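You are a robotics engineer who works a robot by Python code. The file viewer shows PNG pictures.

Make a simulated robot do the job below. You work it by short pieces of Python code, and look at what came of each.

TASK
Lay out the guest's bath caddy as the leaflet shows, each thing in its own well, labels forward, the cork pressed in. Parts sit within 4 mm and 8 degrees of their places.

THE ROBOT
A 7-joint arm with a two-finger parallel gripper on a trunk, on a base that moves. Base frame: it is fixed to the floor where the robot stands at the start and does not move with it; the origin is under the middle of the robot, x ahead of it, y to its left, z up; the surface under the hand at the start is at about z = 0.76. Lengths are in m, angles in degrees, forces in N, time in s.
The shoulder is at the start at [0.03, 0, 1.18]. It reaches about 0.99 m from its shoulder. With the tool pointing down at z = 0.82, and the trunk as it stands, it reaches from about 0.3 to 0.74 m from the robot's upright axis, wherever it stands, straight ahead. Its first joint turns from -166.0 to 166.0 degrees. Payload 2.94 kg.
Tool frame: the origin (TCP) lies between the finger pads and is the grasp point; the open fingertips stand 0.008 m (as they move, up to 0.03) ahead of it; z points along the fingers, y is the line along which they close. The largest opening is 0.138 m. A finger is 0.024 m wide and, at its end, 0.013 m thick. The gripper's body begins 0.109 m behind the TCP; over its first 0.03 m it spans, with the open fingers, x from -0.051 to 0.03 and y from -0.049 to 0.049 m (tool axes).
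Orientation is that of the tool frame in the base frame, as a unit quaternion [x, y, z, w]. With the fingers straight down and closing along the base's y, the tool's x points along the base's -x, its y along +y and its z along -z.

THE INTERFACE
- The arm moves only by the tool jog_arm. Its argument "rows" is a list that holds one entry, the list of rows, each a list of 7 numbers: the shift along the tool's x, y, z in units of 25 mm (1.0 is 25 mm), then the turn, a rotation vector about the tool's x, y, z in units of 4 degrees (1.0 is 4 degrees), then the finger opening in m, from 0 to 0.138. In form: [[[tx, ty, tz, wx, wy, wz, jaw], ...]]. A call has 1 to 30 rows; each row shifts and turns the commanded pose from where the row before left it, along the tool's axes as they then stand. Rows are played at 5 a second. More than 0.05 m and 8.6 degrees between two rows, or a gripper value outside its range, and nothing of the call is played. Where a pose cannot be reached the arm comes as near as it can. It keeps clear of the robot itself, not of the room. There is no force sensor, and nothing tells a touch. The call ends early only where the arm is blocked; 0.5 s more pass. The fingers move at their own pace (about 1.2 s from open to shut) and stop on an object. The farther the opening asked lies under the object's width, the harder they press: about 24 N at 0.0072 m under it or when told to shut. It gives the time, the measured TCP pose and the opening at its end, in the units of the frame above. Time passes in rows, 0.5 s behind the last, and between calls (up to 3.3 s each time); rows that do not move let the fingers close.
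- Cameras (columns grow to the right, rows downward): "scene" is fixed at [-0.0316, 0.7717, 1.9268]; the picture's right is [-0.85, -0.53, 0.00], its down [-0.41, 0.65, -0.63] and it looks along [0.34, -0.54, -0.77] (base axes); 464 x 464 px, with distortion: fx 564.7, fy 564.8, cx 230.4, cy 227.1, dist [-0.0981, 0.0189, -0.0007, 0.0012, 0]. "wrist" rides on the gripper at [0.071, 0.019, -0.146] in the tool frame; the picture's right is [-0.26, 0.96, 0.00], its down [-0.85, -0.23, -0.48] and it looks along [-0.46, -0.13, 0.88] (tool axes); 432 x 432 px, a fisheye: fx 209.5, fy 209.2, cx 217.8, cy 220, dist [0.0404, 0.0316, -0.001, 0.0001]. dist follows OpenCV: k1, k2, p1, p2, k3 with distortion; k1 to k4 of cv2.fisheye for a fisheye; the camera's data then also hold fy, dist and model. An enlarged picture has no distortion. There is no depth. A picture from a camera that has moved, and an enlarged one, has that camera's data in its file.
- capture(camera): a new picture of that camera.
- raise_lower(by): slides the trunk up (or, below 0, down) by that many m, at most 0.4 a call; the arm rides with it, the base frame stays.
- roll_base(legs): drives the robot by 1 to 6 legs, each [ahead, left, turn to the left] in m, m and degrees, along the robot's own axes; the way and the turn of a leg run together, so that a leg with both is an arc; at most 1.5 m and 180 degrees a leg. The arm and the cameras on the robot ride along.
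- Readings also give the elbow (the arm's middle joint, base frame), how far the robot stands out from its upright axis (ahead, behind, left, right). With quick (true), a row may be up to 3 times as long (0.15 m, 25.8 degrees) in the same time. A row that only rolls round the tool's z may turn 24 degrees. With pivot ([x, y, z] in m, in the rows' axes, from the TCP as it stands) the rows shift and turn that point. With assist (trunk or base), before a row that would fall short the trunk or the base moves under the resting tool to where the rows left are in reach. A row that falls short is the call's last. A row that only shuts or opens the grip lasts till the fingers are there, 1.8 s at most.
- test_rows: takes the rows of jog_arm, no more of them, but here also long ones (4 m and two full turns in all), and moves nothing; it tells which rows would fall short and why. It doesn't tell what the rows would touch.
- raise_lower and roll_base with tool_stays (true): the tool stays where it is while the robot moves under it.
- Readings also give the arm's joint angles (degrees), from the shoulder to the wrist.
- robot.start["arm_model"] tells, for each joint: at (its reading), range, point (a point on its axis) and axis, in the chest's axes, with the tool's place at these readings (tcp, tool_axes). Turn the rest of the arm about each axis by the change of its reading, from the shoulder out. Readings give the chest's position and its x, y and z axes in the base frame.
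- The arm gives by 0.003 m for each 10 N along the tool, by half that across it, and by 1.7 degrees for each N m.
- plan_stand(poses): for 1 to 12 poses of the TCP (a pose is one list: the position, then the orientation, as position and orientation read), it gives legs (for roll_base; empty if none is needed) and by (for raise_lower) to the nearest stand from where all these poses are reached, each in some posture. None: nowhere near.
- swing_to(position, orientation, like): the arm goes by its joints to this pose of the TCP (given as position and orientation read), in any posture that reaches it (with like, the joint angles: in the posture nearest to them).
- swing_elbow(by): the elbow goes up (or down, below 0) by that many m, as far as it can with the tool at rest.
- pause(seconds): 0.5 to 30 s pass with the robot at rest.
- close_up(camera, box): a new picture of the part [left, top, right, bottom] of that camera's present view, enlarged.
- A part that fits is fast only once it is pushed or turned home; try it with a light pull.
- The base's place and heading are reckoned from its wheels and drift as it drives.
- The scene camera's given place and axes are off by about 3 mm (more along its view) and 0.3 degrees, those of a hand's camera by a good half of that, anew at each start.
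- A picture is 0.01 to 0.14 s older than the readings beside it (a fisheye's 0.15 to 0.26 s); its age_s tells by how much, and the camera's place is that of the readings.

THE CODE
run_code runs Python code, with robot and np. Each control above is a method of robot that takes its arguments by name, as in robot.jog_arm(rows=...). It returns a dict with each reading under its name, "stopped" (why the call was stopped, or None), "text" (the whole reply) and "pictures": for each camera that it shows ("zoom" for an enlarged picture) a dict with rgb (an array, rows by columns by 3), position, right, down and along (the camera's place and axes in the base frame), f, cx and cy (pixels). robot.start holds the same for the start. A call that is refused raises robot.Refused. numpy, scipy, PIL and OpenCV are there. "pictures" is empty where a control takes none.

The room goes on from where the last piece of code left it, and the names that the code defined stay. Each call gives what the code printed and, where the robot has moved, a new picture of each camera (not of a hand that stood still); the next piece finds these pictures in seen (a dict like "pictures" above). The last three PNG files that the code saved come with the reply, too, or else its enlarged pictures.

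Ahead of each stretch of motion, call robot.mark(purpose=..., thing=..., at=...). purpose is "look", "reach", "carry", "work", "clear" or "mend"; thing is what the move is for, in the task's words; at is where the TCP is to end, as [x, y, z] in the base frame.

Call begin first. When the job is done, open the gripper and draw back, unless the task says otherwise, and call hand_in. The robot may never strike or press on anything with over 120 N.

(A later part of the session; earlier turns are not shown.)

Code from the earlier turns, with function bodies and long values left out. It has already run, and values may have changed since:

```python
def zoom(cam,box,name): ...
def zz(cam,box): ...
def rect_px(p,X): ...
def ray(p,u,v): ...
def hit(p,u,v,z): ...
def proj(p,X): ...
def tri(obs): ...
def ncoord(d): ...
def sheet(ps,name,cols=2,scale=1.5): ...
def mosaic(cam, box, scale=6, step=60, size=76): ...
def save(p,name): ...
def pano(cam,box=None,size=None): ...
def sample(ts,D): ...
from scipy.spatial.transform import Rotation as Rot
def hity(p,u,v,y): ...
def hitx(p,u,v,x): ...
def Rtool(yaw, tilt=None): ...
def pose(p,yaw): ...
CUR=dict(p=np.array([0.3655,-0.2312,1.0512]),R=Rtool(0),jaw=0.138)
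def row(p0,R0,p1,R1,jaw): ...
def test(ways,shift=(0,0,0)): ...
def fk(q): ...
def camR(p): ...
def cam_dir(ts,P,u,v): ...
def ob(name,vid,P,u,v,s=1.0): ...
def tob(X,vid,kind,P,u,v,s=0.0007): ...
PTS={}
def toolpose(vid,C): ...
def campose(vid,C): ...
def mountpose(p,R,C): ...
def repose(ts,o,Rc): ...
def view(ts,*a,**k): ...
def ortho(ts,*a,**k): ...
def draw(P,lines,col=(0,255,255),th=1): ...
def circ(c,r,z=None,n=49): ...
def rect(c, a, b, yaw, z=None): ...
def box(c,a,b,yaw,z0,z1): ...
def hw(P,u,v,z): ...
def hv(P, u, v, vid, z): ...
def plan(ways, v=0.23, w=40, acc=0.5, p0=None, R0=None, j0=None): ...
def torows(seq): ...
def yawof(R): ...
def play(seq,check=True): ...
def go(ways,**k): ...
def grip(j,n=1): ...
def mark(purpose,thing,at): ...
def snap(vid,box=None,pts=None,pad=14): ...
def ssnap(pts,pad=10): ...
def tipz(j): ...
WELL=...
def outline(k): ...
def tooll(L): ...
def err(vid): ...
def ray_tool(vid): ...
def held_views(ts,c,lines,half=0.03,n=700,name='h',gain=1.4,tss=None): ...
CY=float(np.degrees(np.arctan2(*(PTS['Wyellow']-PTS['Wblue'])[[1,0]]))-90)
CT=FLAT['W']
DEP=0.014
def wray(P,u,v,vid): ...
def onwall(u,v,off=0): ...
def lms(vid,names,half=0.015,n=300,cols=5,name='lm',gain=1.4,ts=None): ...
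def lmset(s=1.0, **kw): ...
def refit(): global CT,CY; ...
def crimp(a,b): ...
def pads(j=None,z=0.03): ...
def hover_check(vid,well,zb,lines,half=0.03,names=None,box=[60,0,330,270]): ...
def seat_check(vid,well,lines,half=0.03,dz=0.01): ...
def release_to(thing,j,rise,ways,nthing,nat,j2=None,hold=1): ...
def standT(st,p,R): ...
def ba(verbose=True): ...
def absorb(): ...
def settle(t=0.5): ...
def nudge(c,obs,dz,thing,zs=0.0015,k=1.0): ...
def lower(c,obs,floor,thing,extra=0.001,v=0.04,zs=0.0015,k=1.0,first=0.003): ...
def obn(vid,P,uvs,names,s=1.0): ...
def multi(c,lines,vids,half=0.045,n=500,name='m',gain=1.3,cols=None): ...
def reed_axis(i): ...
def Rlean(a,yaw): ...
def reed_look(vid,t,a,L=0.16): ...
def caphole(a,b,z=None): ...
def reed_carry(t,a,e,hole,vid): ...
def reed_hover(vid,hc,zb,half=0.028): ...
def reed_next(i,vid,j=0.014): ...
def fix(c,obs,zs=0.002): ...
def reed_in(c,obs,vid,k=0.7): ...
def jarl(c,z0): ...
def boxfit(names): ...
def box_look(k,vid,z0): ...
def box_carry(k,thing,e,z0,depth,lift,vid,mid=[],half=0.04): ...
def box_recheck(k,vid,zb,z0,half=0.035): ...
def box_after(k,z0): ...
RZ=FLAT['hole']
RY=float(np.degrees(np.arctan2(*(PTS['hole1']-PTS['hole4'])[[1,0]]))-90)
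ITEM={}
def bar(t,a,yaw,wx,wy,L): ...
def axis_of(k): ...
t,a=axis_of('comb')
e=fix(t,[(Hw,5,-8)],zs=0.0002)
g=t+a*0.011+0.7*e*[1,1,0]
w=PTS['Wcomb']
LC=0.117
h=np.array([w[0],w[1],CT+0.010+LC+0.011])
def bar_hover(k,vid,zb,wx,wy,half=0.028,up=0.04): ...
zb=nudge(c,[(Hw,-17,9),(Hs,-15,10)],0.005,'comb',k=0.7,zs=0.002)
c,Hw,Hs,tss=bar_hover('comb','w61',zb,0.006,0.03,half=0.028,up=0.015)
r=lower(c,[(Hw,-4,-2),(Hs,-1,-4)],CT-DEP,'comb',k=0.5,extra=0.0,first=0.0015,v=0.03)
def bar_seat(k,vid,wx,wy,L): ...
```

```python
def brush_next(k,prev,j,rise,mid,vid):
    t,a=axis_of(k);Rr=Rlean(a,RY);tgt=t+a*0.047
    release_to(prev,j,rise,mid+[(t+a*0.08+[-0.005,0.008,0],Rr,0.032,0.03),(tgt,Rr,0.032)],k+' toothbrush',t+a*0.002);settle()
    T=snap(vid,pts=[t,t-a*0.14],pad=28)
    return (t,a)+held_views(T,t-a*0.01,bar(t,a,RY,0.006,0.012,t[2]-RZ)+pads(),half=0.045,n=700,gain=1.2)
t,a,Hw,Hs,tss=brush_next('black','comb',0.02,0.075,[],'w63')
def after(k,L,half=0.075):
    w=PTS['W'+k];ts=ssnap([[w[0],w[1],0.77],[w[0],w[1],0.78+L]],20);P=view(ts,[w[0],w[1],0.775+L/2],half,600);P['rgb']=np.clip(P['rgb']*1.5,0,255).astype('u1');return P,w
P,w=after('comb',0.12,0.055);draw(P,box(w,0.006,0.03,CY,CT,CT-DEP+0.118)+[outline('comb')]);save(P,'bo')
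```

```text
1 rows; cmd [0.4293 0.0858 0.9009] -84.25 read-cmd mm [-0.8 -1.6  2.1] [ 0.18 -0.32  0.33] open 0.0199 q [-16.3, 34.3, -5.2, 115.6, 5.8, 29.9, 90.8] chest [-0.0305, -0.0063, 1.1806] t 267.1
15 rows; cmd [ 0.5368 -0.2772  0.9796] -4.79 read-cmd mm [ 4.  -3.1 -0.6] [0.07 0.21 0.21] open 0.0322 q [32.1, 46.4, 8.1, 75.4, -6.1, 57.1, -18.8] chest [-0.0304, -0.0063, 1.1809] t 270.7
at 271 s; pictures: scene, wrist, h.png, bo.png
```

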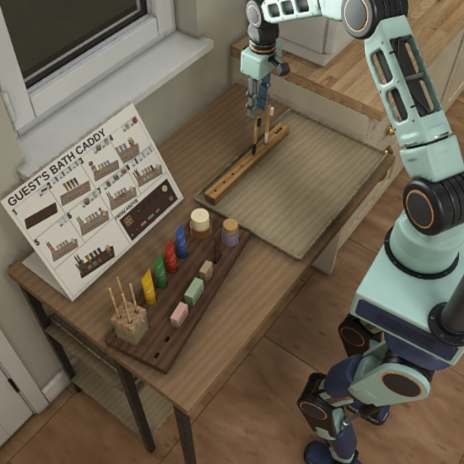

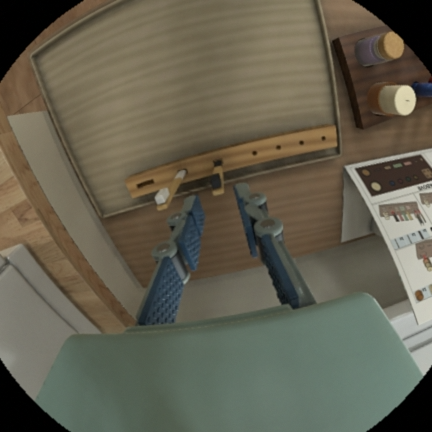

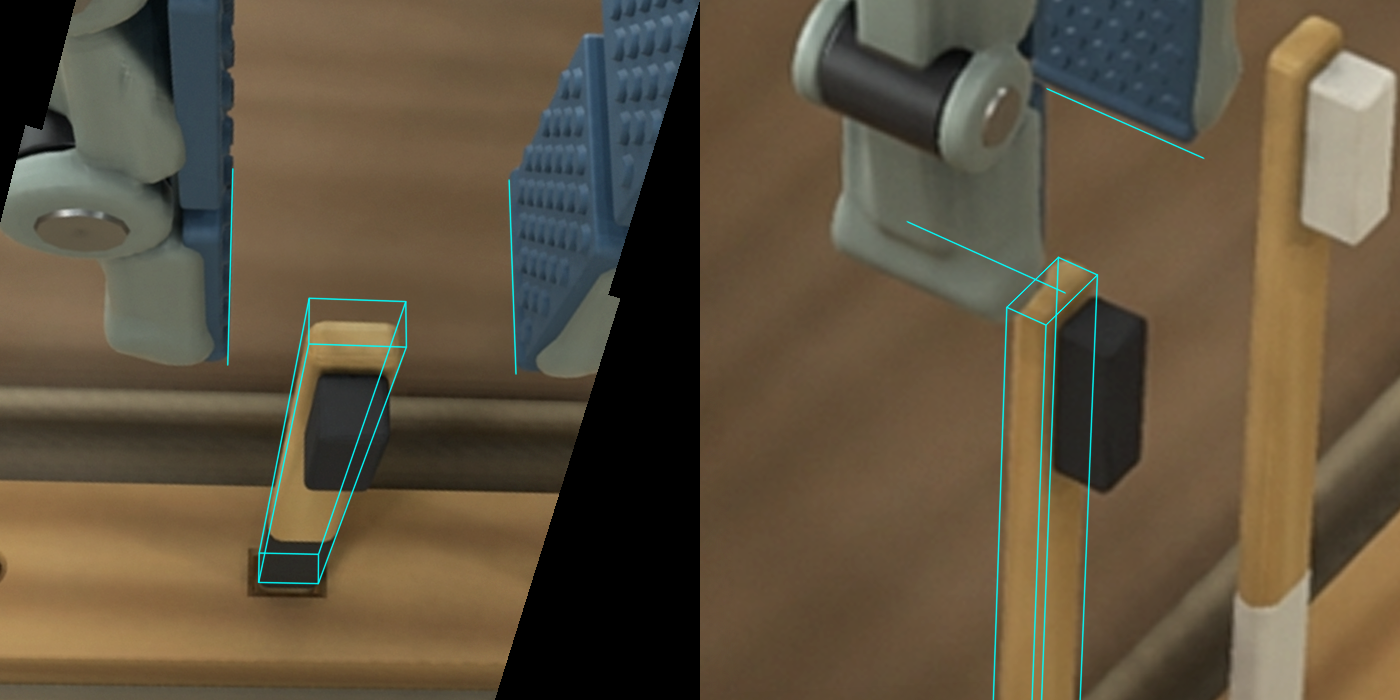

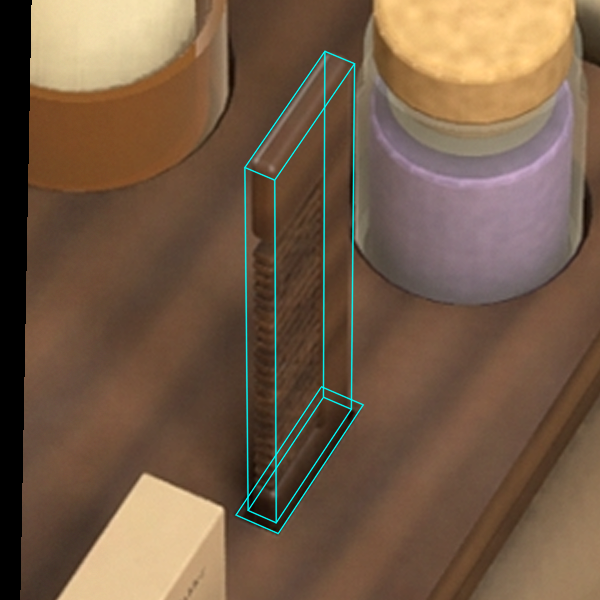

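```python
LB=0.166
def brush_carry(k,t,a,e,vid):
    g=t+a*0.002+e*[1,1,0]
    mark('reach',k+' toothbrush',g)
    go([(g,None,0.027,0,0.07)]);settle()
    r=play(grip(0.0));assert 0.008<r['opening']<0.014
    w=PTS['W'+k];h=np.array([w[0],w[1],CT+0.010+LB+0.002])
    mark('carry',k+' toothbrush',h-[0,0,0.024])
    via=[([0.44,0.15,1.075],CY,None,0.05),([h[0],h[1],1.02],CY,None,0.03)] if k=='black' else [([0.385,0.1,1.075],CY,None,0.05),([0.365,0.335,1.03],CY,None,0.03),([h[0],h[1],1.01],CY,None,0.018)]
    go([(g+a*0.045,None,None,0.008,0.1),([g[0]-0.012,g[1]+0.02,1.065],-3,None,0.04)]+via+[(h,None,None,0,0.08)]);settle(1.0)
    return bar_hover(k,vid,CT+0.010,0.006,0.0115,half=0.022,up=0.03)
e=fix(t,[(Hw,-5,20)],zs=0.0002)
c,Hw,Hs,tss=brush_carry('black',t,a,0.6*e,'w64')
```

```text
offset mm [-2.61  0.85  0.  ]
4 rows; cmd [ 0.5368 -0.2769  0.9346] -4.79 read-cmd mm [ 3.7 -1.4 -0.5] [-0.04  0.1   0.09] open 0.0267 q [31.7, 49.8, 7.5, 77.2, -6.5, 51.8, -18.4] chest [-0.0305, -0.0063, 1.1809] t 272.5
1 rows; cmd [ 0.5368 -0.2769  0.9346] -4.79 read-cmd mm [ 3.6 -1.7 -0.6] [-0.04  0.1   0.09] open 0.0119 q [31.7, 49.8, 7.6, 77.2, -6.4, 51.8, -18.4] chest [-0.0305, -0.0063, 1.1809] t 273.7
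23 rows; cmd [0.4058 0.3349 0.9632] 5.75 read-cmd mm [ 1.2 -1.9  2. ] [0.22 0.13 0.33] open 0.0119 q [-26.1, 38.8, 18.9, 94.6, -15.3, 49.1, 45.2] chest [-0.0304, -0.0063, 1.181] t 278.7
at 280 s; pictures: scene, wrist, h.png
```

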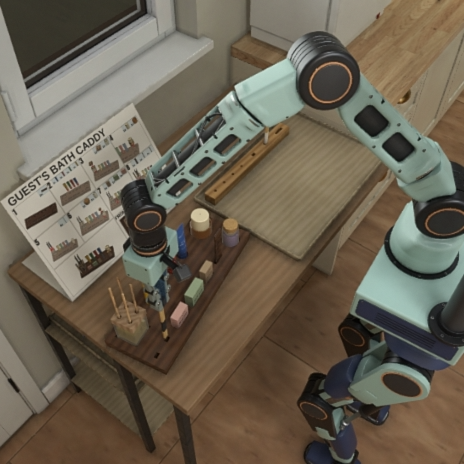

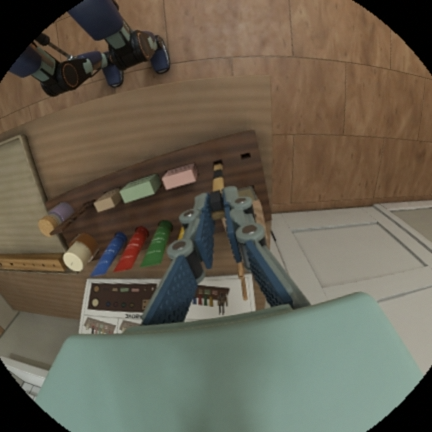

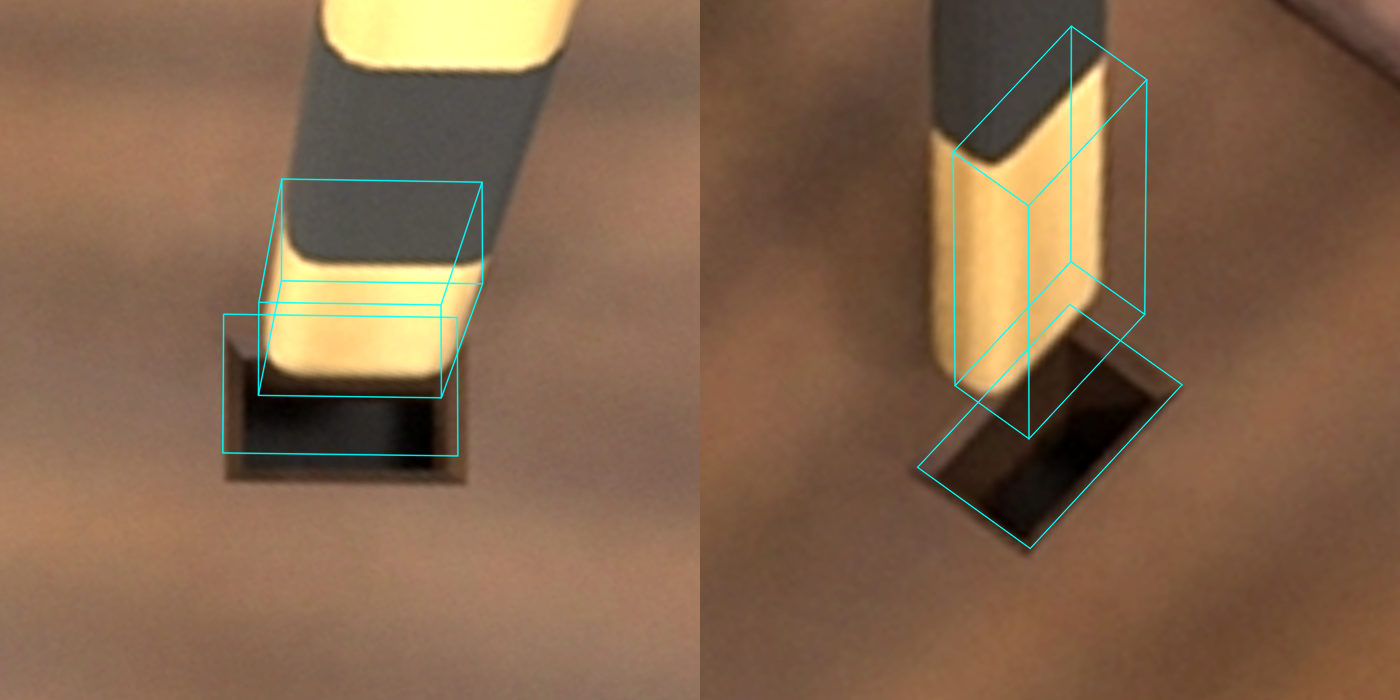

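```python
zb=nudge(c,[(Hw,3,-41),(Hs,-33,-30)],0.006,'black toothbrush',k=0.8,zs=0.002);print(zb-CT)
c,Hw,Hs,tss=bar_hover('black','w65',zb,0.006,0.0118,half=0.022,up=0.02)
```

```text
offset mm [2.68 0.11 0.45]
2 rows; cmd [0.4036 0.3348 0.9572] 5.75 read-cmd mm [-0.7 -1.1  2.6] [0.22 0.13 0.33] open 0.0119 q [-26.4, 39.0, 18.7, 95.3, -15.5, 48.2, 45.6] chest [-0.0305, -0.0063, 1.181] t 280.5
0.0044489799097156
at 281 s; pictures: scene, wrist, h.png
```

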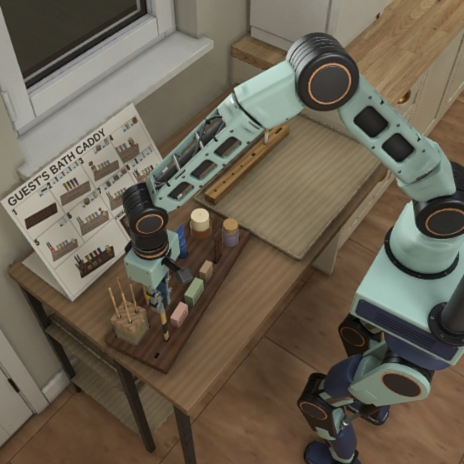

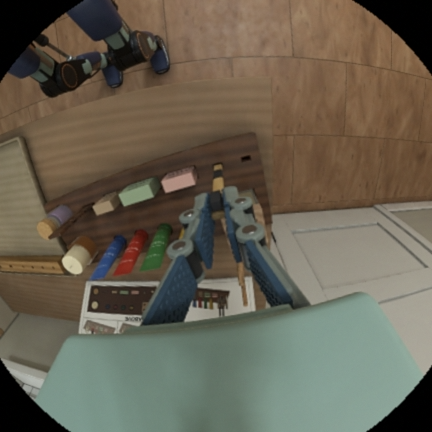

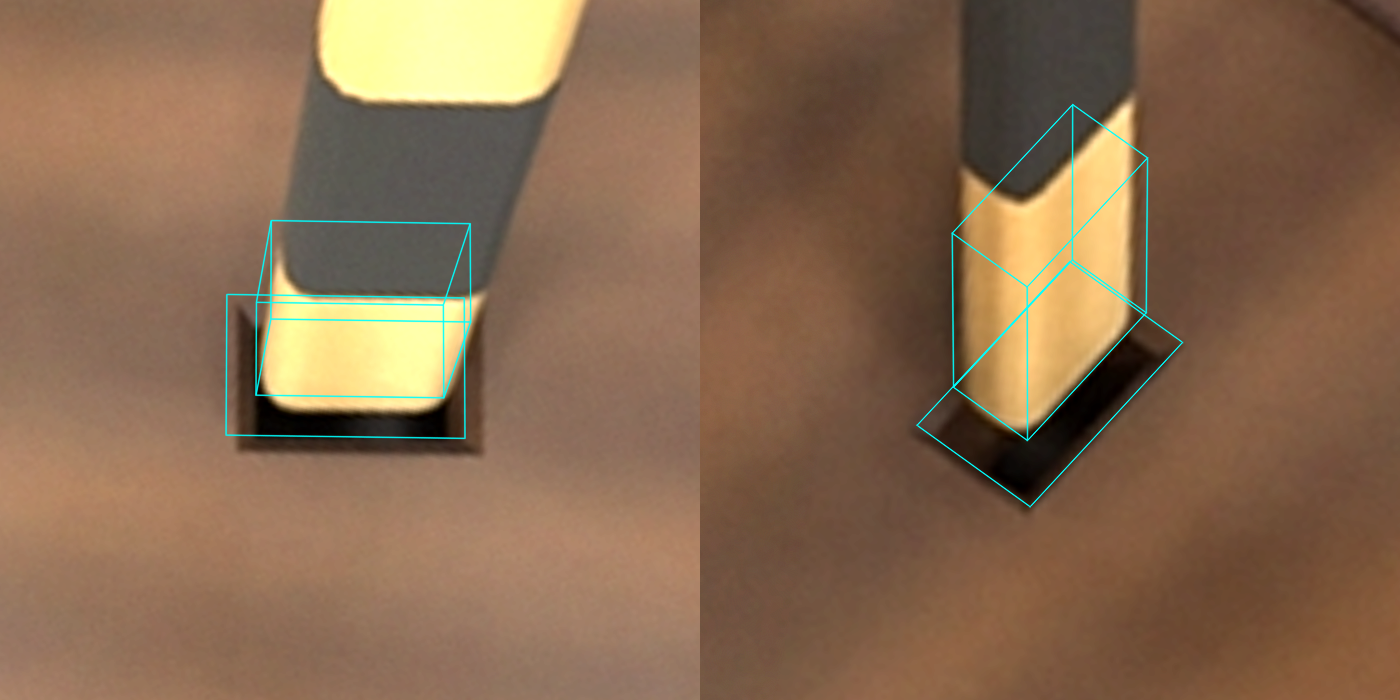

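```python
r=lower(c,[(Hw,-8,3),(Hs,-2,1)],CT-DEP,'black toothbrush',k=0.5,extra=0.0005,first=0.0015,v=0.03)
_=bar_seat('black','w66',0.006,0.012,LB)
```

```text
offset mm [-0.33  0.46  0.67]
4 rows; cmd [0.4038 0.3346 0.9376] 5.75 read-cmd mm [-0.2  0.   2.9] [0.22 0.13 0.33] open 0.0119 q [-26.9, 40.9, 18.0, 95.4, -16.1, 46.1, 45.9] chest [-0.031, -0.0067, 1.1812] t 282.0
at 283 s; pictures: scene, wrist, h.png
```

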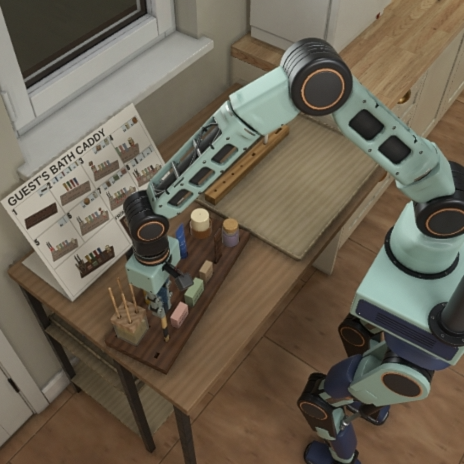

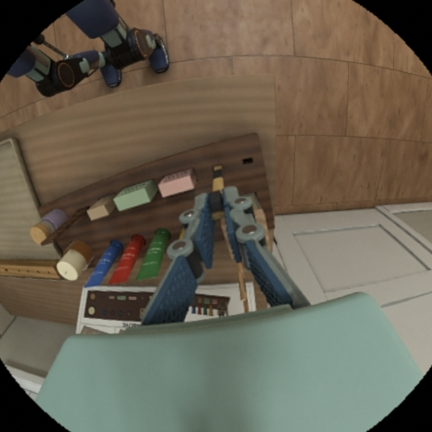

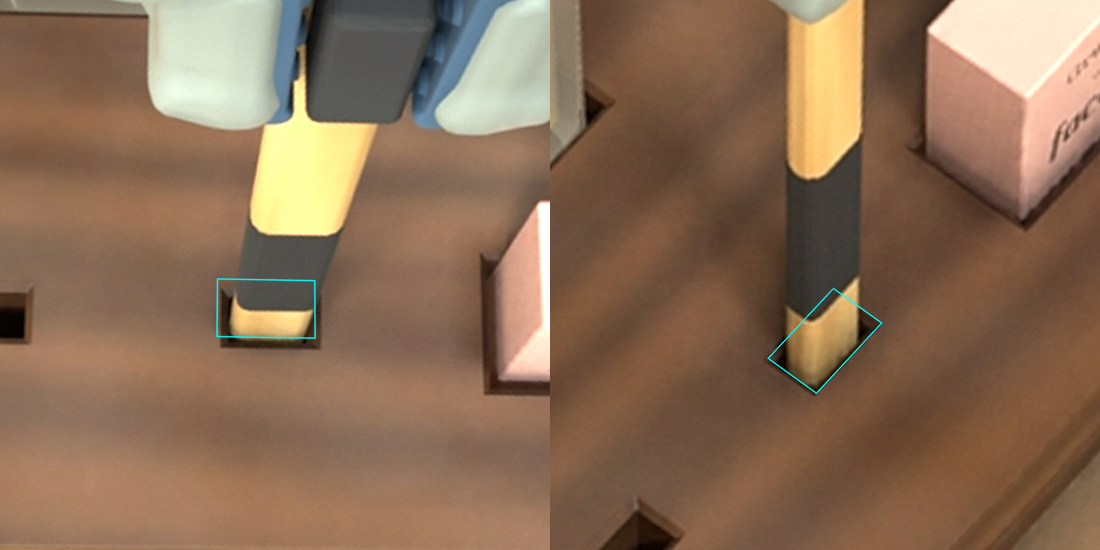

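```python
import inspect
t,a,Hw,Hs,tss=brush_next('white','black toothbrush',0.024,0.075,[],'w67')
print(t,a,CUR)
P,w=after('black',0.166,0.1)
draw(P,box(w,0.006,0.012,CY,CT-DEP,CT-DEP+LB)); save(P,'aft')
```

```text
1 rows; cmd [0.4038 0.3346 0.9376] 5.75 read-cmd mm [ 0.3 -1.   1.7] [0.22 0.13 0.33] open 0.024 q [-27.0, 41.0, 17.9, 95.6, -16.2, 45.8, 46.0] chest [-0.0306, -0.0063, 1.181] t 283.4
19 rows; cmd [ 0.5313 -0.3367  0.9799] -4.79 read-cmd mm [ 3.8 -2.7 -1.2] [0.02 0.13 0.43] open 0.0318 q [37.9, 50.2, 9.8, 68.5, -7.6, 60.0, -23.6] chest [-0.0304, -0.0064, 1.1809] t 287.7
[ 0.5332 -0.337   0.933 ] [-0.0401  0.0061  0.9992] {'p': array([ 0.5313, -0.3367,  0.9799]), 'R': Rotation.from_matrix(array([[-0.9957,  0.0836,  0.0401],
                            [ 0.0834,  0.9965, -0.0061],
                            [-0.0405, -0.0027, -0.9992]])), 'jaw': 0.032}
at 288 s; pictures: scene, wrist, h.png, aft.png
```

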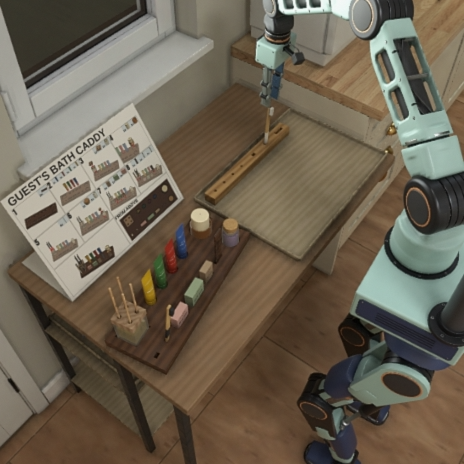

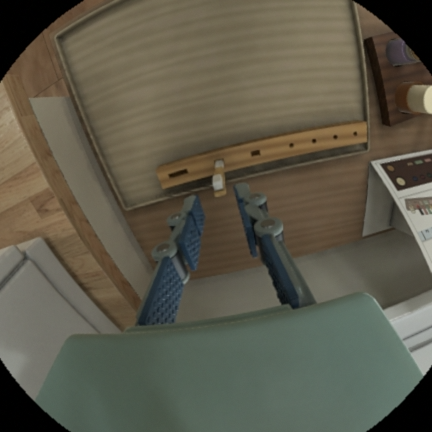

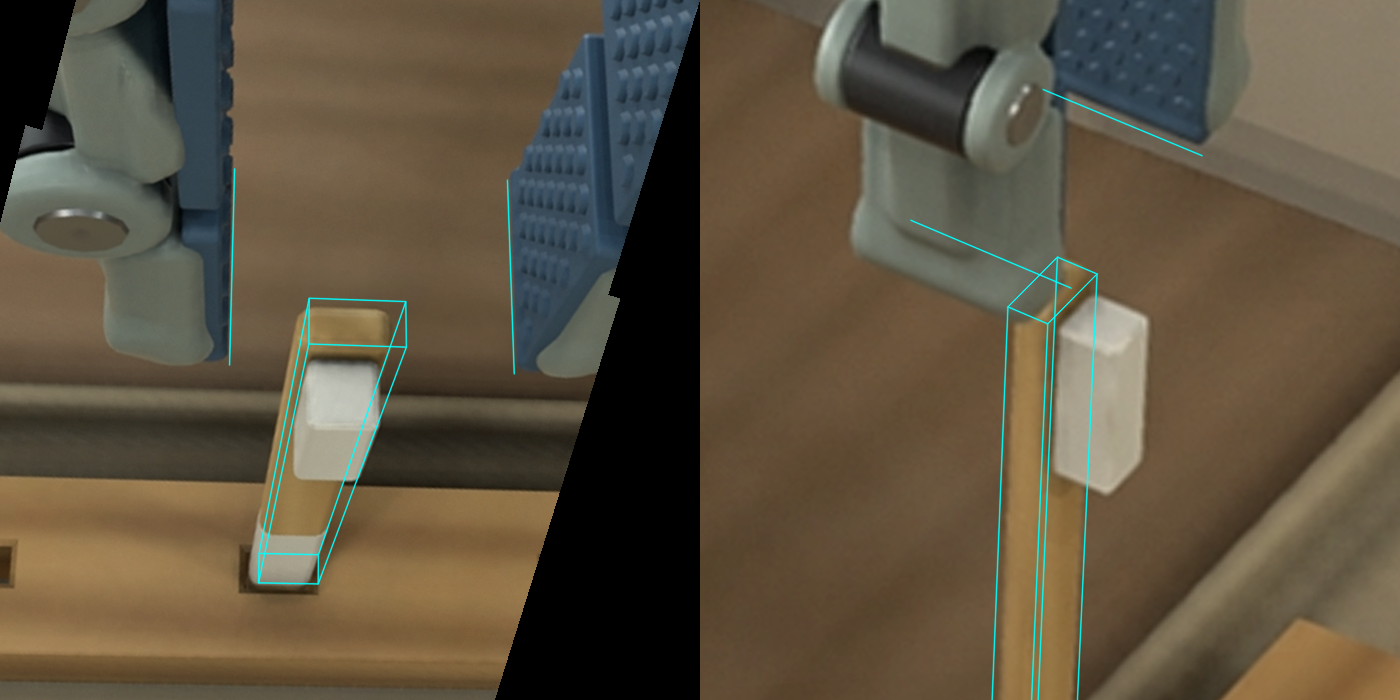

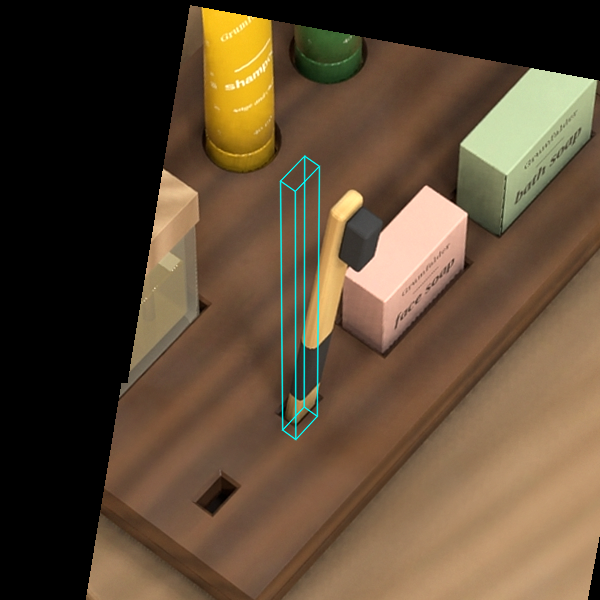

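```python
Hw67,Hs67=Hw,Hs;t67,a67=t.copy(),a.copy()
w=PTS['Wblack'];print(WELL['black'],WELL['white'],WELL['comb'])
ts=ssnap([[w[0],w[1],0.77],[w[0]-0.02,w[1],0.95]],12)
Pa=view(ts,[w[0]-0.008,w[1],0.86],0.07,900);Pa['rgb']=np.clip(Pa['rgb']*1.5,0,255).astype('u1')
Pb=view(ts,[w[0],w[1],0.79],0.02,900);Pb['rgb']=np.clip(Pb['rgb']*1.9,0,255).astype('u1')
Pa0=dict(Pa,rgb=Pa['rgb'].copy());Pb0=dict(Pb,rgb=Pb['rgb'].copy())
def leanbar(w,lx,ly,L=LB,foot=(0,0)):
    ax=Rot.from_euler('z',CY,degrees=True).apply([np.tan(np.radians(lx)),np.tan(np.radians(ly)),1]);ax/=np.linalg.norm(ax)
    f=np.array([w[0],w[1],CT-DEP])+Rot.from_euler('z',CY,degrees=True).apply([foot[0],foot[1],0])
    return bar(f+ax*L,ax,CY,0.006,0.0118,L)
draw(Pa,leanbar(w,-7,0,foot=(0.001,0)));draw(Pb,[outline('black')])
sheet([Pa,Pb],'aft',2,1)
T=snap('w67b',pts=[[w[0],w[1],0.77],[w[0]-0.02,w[1],0.95]],pad=14)
Pc=view(T,[w[0],w[1],0.87],0.12,800);save(Pc,'aft2')
```

```text
(0.0092, 0.0152) (0.0092, 0.0152) (0.009, 0.034)
at 288 s; pictures: aft.png, aft2.png
```

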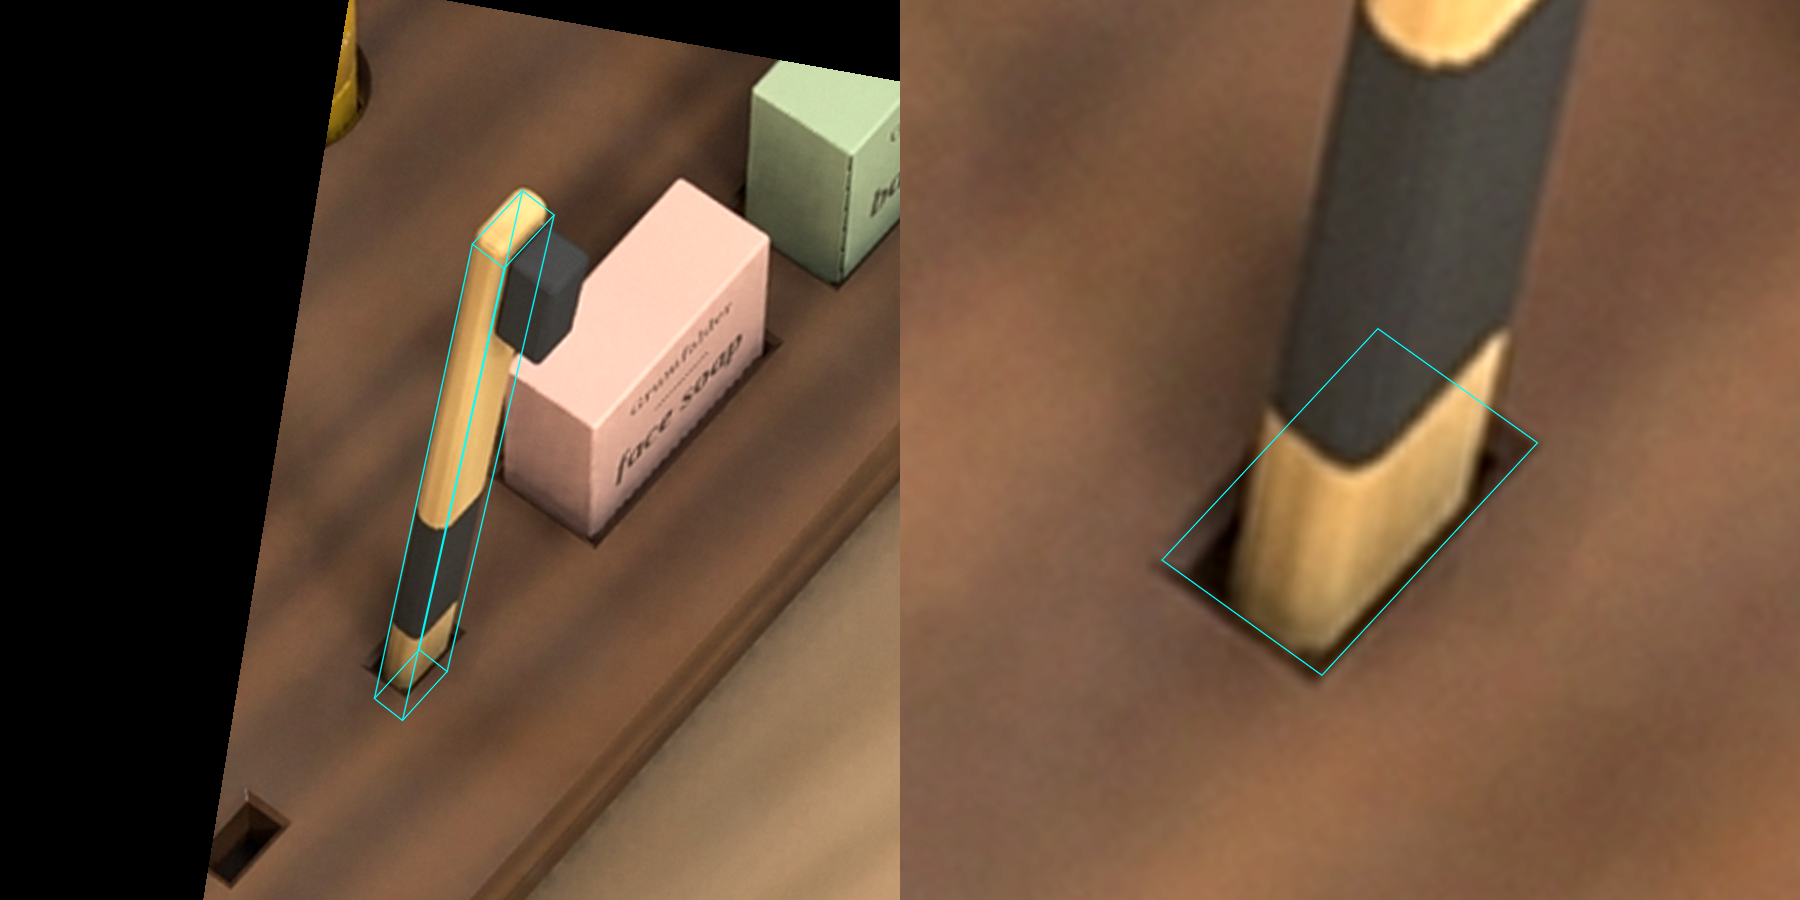

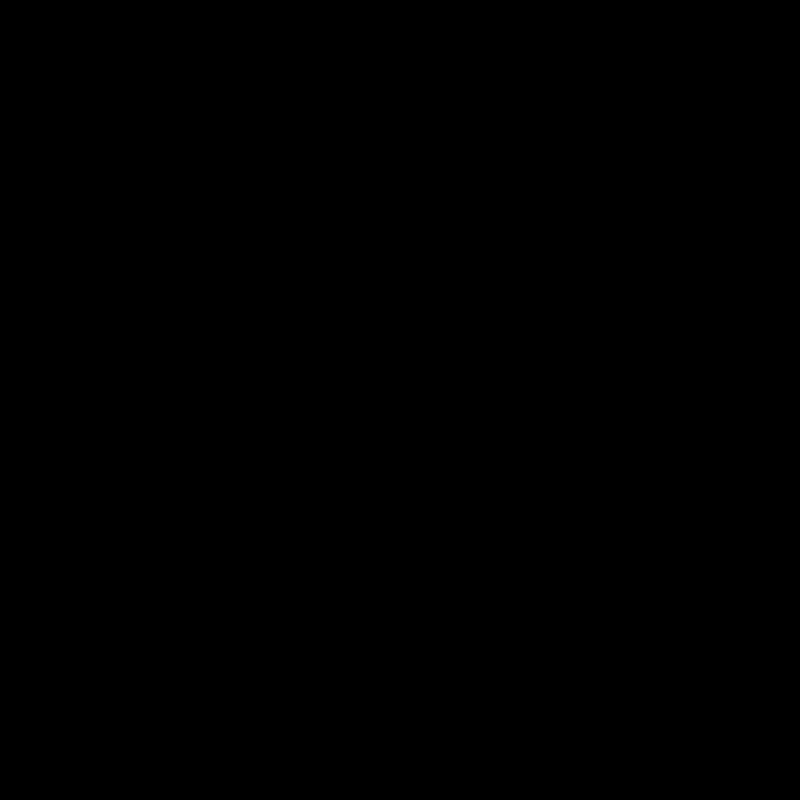

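```python
e=fix(t67,[(Hw67,-13.5,5)],zs=0.0002)
print(ITEM)
g=t67+a67*0.002+0.6*e*[1,1,0]
w=PTS['Wwhite'];h=np.array([w[0],w[1],CT+0.010+LB+0.002])
waysW=[(g+a67*0.045,None,None,0.008,0.1),([g[0]-0.012,g[1]+0.02,1.065],-3,None,0.04),([0.375,0.08,1.08],CY,None,0.08),([0.33,0.365,1.04],CY,None,0.04),([h[0],h[1]+0.003,1.015],CY,None,0.025),(h,None,None,0,0.08)]
sq=plan(waysW,p0=g)
blk=np.vstack([np.linspace(L_[0],L_[1],30) for L_ in leanbar(PTS['Wblack'],-7,0,foot=(0.001,0))[2:]])
blk=np.vstack([blk,blk[blk[:,2]>0.905]+[-0.011,0,0]])
for p_,R_,j_ in sq:
    pts=p_+R_.apply(np.array([[x,y,z] for x in(-0.003,0.003) for y in(-0.006,0.006) for z in np.linspace(0,0.168,30)]))
    d=np.linalg.norm(pts[:,None]-blk[None],axis=2).min()
    print(np.round(p_,3),round(d*1e3),'bottom z',round(p_[2]-0.168,3))
```

```text
offset mm [-0.59  1.72  0.  ]
{'comb': (array([ 0.5332, -0.4068,  0.8845]), array([ 0.5324, -0.4066,  0.7931])), 'black': (array([ 0.5384, -0.2774,  0.9326]), array([ 0.5435, -0.2778,  0.791 ])), 'white': (array([ 0.5332, -0.337 ,  0.933 ]), array([ 0.5393, -0.3379,  0.7905]))}
[ 0.532 -0.336  0.945] 672 bottom z 0.777
[ 0.532 -0.336  0.964] 672 bottom z 0.796
[ 0.53  -0.335  0.984] 671 bottom z 0.816
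[ 0.527 -0.327  1.017] 662 bottom z 0.849
[ 0.518 -0.309  1.056] 642 bottom z 0.888
[ 0.503 -0.268  1.067] 599 bottom z 0.899
[ 0.488 -0.226  1.068] 555 bottom z 0.9
[ 0.472 -0.184  1.07 ] 511 bottom z 0.902
[ 0.456 -0.141  1.072] 467 bottom z 0.904
[ 0.441 -0.099  1.073] 423 bottom z 0.905
[ 0.425 -0.056  1.075] 379 bottom z 0.907
[ 0.41  -0.014  1.076] 336 bottom z 0.908
[0.394 0.029 1.078] 292 bottom z 0.91
[0.381 0.072 1.077] 249 bottom z 0.909
[0.371 0.116 1.074] 205 bottom z 0.906
[0.362 0.16  1.069] 161 bottom z 0.901
[0.355 0.204 1.063] 117 bottom z 0.895
[0.348 0.249 1.056] 75 bottom z 0.888
[0.341 0.293 1.05 ] 41 bottom z 0.882
[0.335 0.337 1.044] 34 bottom z 0.876
[0.357 0.371 1.031] 29 bottom z 0.863
[0.389 0.379 1.018] 34 bottom z 0.85
[0.399 0.381 1.004] 35 bottom z 0.836
[0.401 0.381 0.988] 35 bottom z 0.82
[0.401 0.38  0.973] 34 bottom z 0.805
[0.401 0.38  0.963] 33 bottom z 0.795
at 288 s; pictures: none, as the robot has not moved
```

```python
mark('reach','white toothbrush',g)
go([(g,None,0.027,0,0.07)]);settle()
r=play(grip(0.0));assert 0.008<r['opening']<0.014
mark('carry','white toothbrush',h-[0,0,0.024])
go(waysW);settle(1.0)
c,Hw,Hs,tss=bar_hover('white','w68',CT+0.010,0.006,0.0115,half=0.022,up=0.03)
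```

```text
4 rows; cmd [ 0.5327 -0.3359  0.935 ] -4.79 read-cmd mm [ 3.5 -1.8 -0.9] [ 0.23 -0.33  0.44] open 0.027 q [37.7, 53.4, 9.4, 70.2, -7.6, 54.7, -23.5] chest [-0.0306, -0.0063, 1.1809] t 289.4
1 rows; cmd [ 0.5327 -0.3359  0.935 ] -4.79 read-cmd mm [ 3.5 -1.9 -1.3] [ 0.23 -0.33  0.44] open 0.012 q [37.7, 53.4, 9.4, 70.3, -7.6, 54.6, -23.5] chest [-0.0305, -0.0063, 1.1809] t 290.6
26 rows; cmd [0.4013 0.3797 0.9632] 5.75 read-cmd mm [-2.2 -0.3  1.2] [0.34 0.13 0.44] open 0.012 q [-25.6, 43.8, 26.8, 88.4, -22.6, 53.1, 53.4] chest [-0.0306, -0.0063, 1.1815] t 296.3
at 297 s; pictures: scene, wrist, h.png
```

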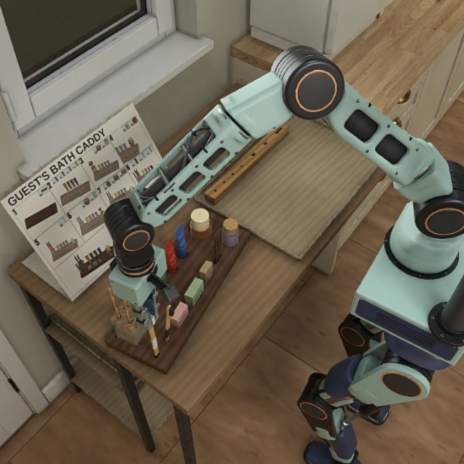

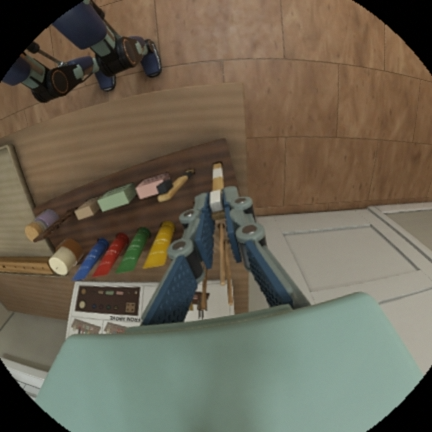

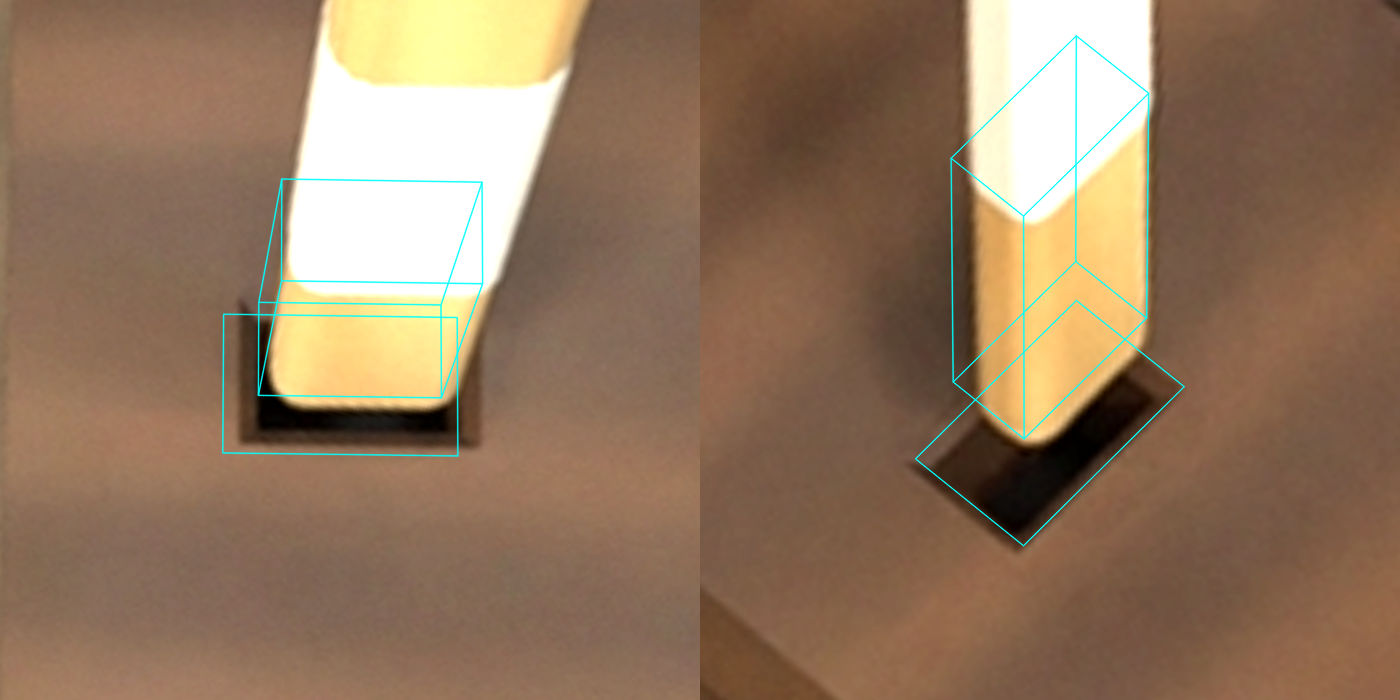

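```python
e=fix(c,[(Hw,-7.5,25),(Hs,17,8)],zs=0.002)
print(Rot.from_euler('z',-CY,degrees=True).apply(e)*1e3)
```

```text
offset mm [-1.95  0.3   1.76]
[-1.9077  0.4913  1.7561]
at 297 s; pictures: none, as the robot has not moved
```

```python
zb=nudge(c,[(Hw,-7.5,25),(Hs,17,8)],0.008,'white toothbrush',k=0.55,zs=0.002)
c,Hw,Hs,tss=bar_hover('white','w69',zb,0.006,0.0118,half=0.022,up=0.02);print(zb-CT)
```

```text
offset mm [-1.95  0.3   1.76]
2 rows; cmd [0.4024 0.3795 0.9552] 5.75 read-cmd mm [ 0.2 -0.9  1. ] [0.34 0.13 0.44] open 0.012 q [-25.7, 44.7, 26.4, 88.3, -22.9, 52.4, 53.4] chest [-0.0305, -0.0063, 1.1815] t 298.1
0.003756077431877225
at 299 s; pictures: scene, wrist, h.png
```

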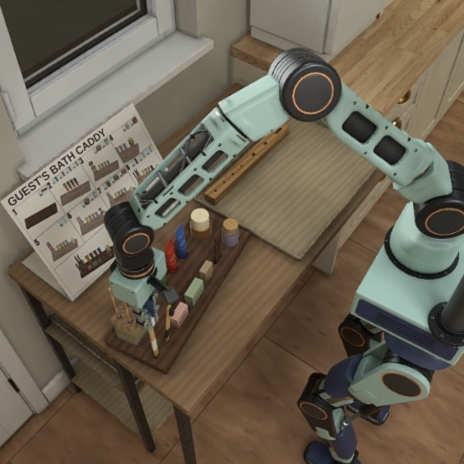

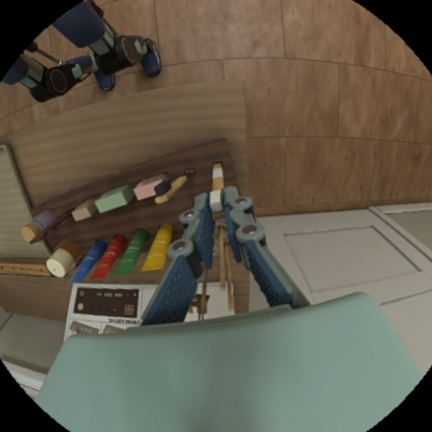

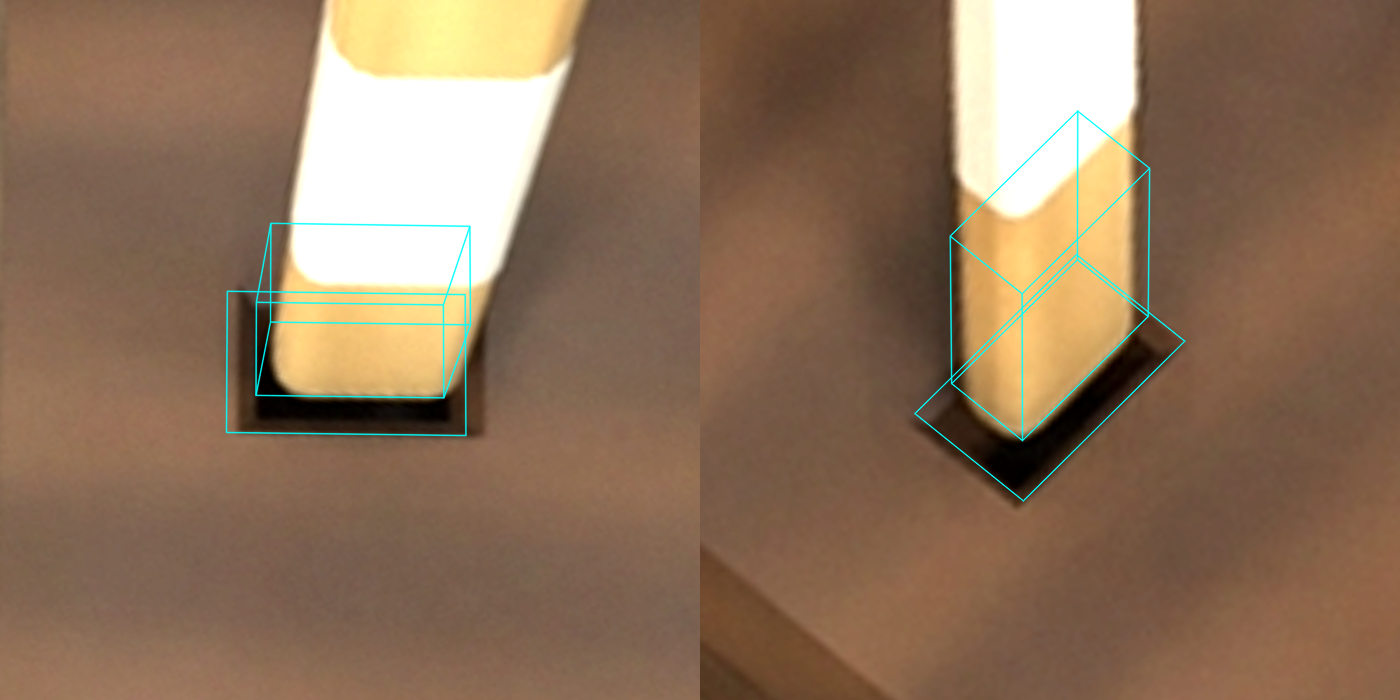

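```python
e=fix(c,[(Hw,2,1),(Hs,2,-4)],zs=0.0015)
drop=c[2]+e[2]-(CT-DEP)+0.0003
fw=Rot.from_euler('z',CY,degrees=True).apply([-1,0,0])
p1=CUR['p']-[0,0,0.008];p2=CUR['p']+fw*0.0014-[0,0,drop-0.004];p3=CUR['p']+fw*0.0014-[0,0,drop]
print(drop)
mark('carry','white toothbrush',p3)
go([(p1,None,None,0.002,0.03),(p2,None,None,0.002,0.025),(p3,None,None,0,0.025)]);settle()
w=PTS['Wwhite'];c=np.array([w[0],w[1],CT+0.004]);T=snap('w70',pts=[c,c+[0,0,0.1]],pad=36)
Hw,Hs,tss=held_views(T,c,[outline('white')],half=0.022,gain=1.7)
ts=ssnap([[w[0],w[1],0.77],[w[0]-0.02,w[1]-0.04,0.95],[w[0],w[1],0.95]],20)
Pa=view(ts,[w[0]-0.005,w[1]-0.015,0.865],0.08,900);Pa['rgb']=np.clip(Pa['rgb']*1.4,0,255).astype('u1');draw(Pa,leanbar(w,0,0));save(Pa,'aft')
```

```text
offset mm [-0.07 -0.14  0.34]
0.018397964996624418
4 rows; cmd [0.401  0.3794 0.9368] 5.75 read-cmd mm [-0.8 -1.7  4.5] [0.34 0.02 0.33] open 0.012 q [-26.2, 45.8, 25.7, 89.1, -23.5, 50.4, 54.0] chest [-0.0309, -0.0065, 1.1816] t 299.6
at 300 s; pictures: scene, wrist, h.png, aft.png
```

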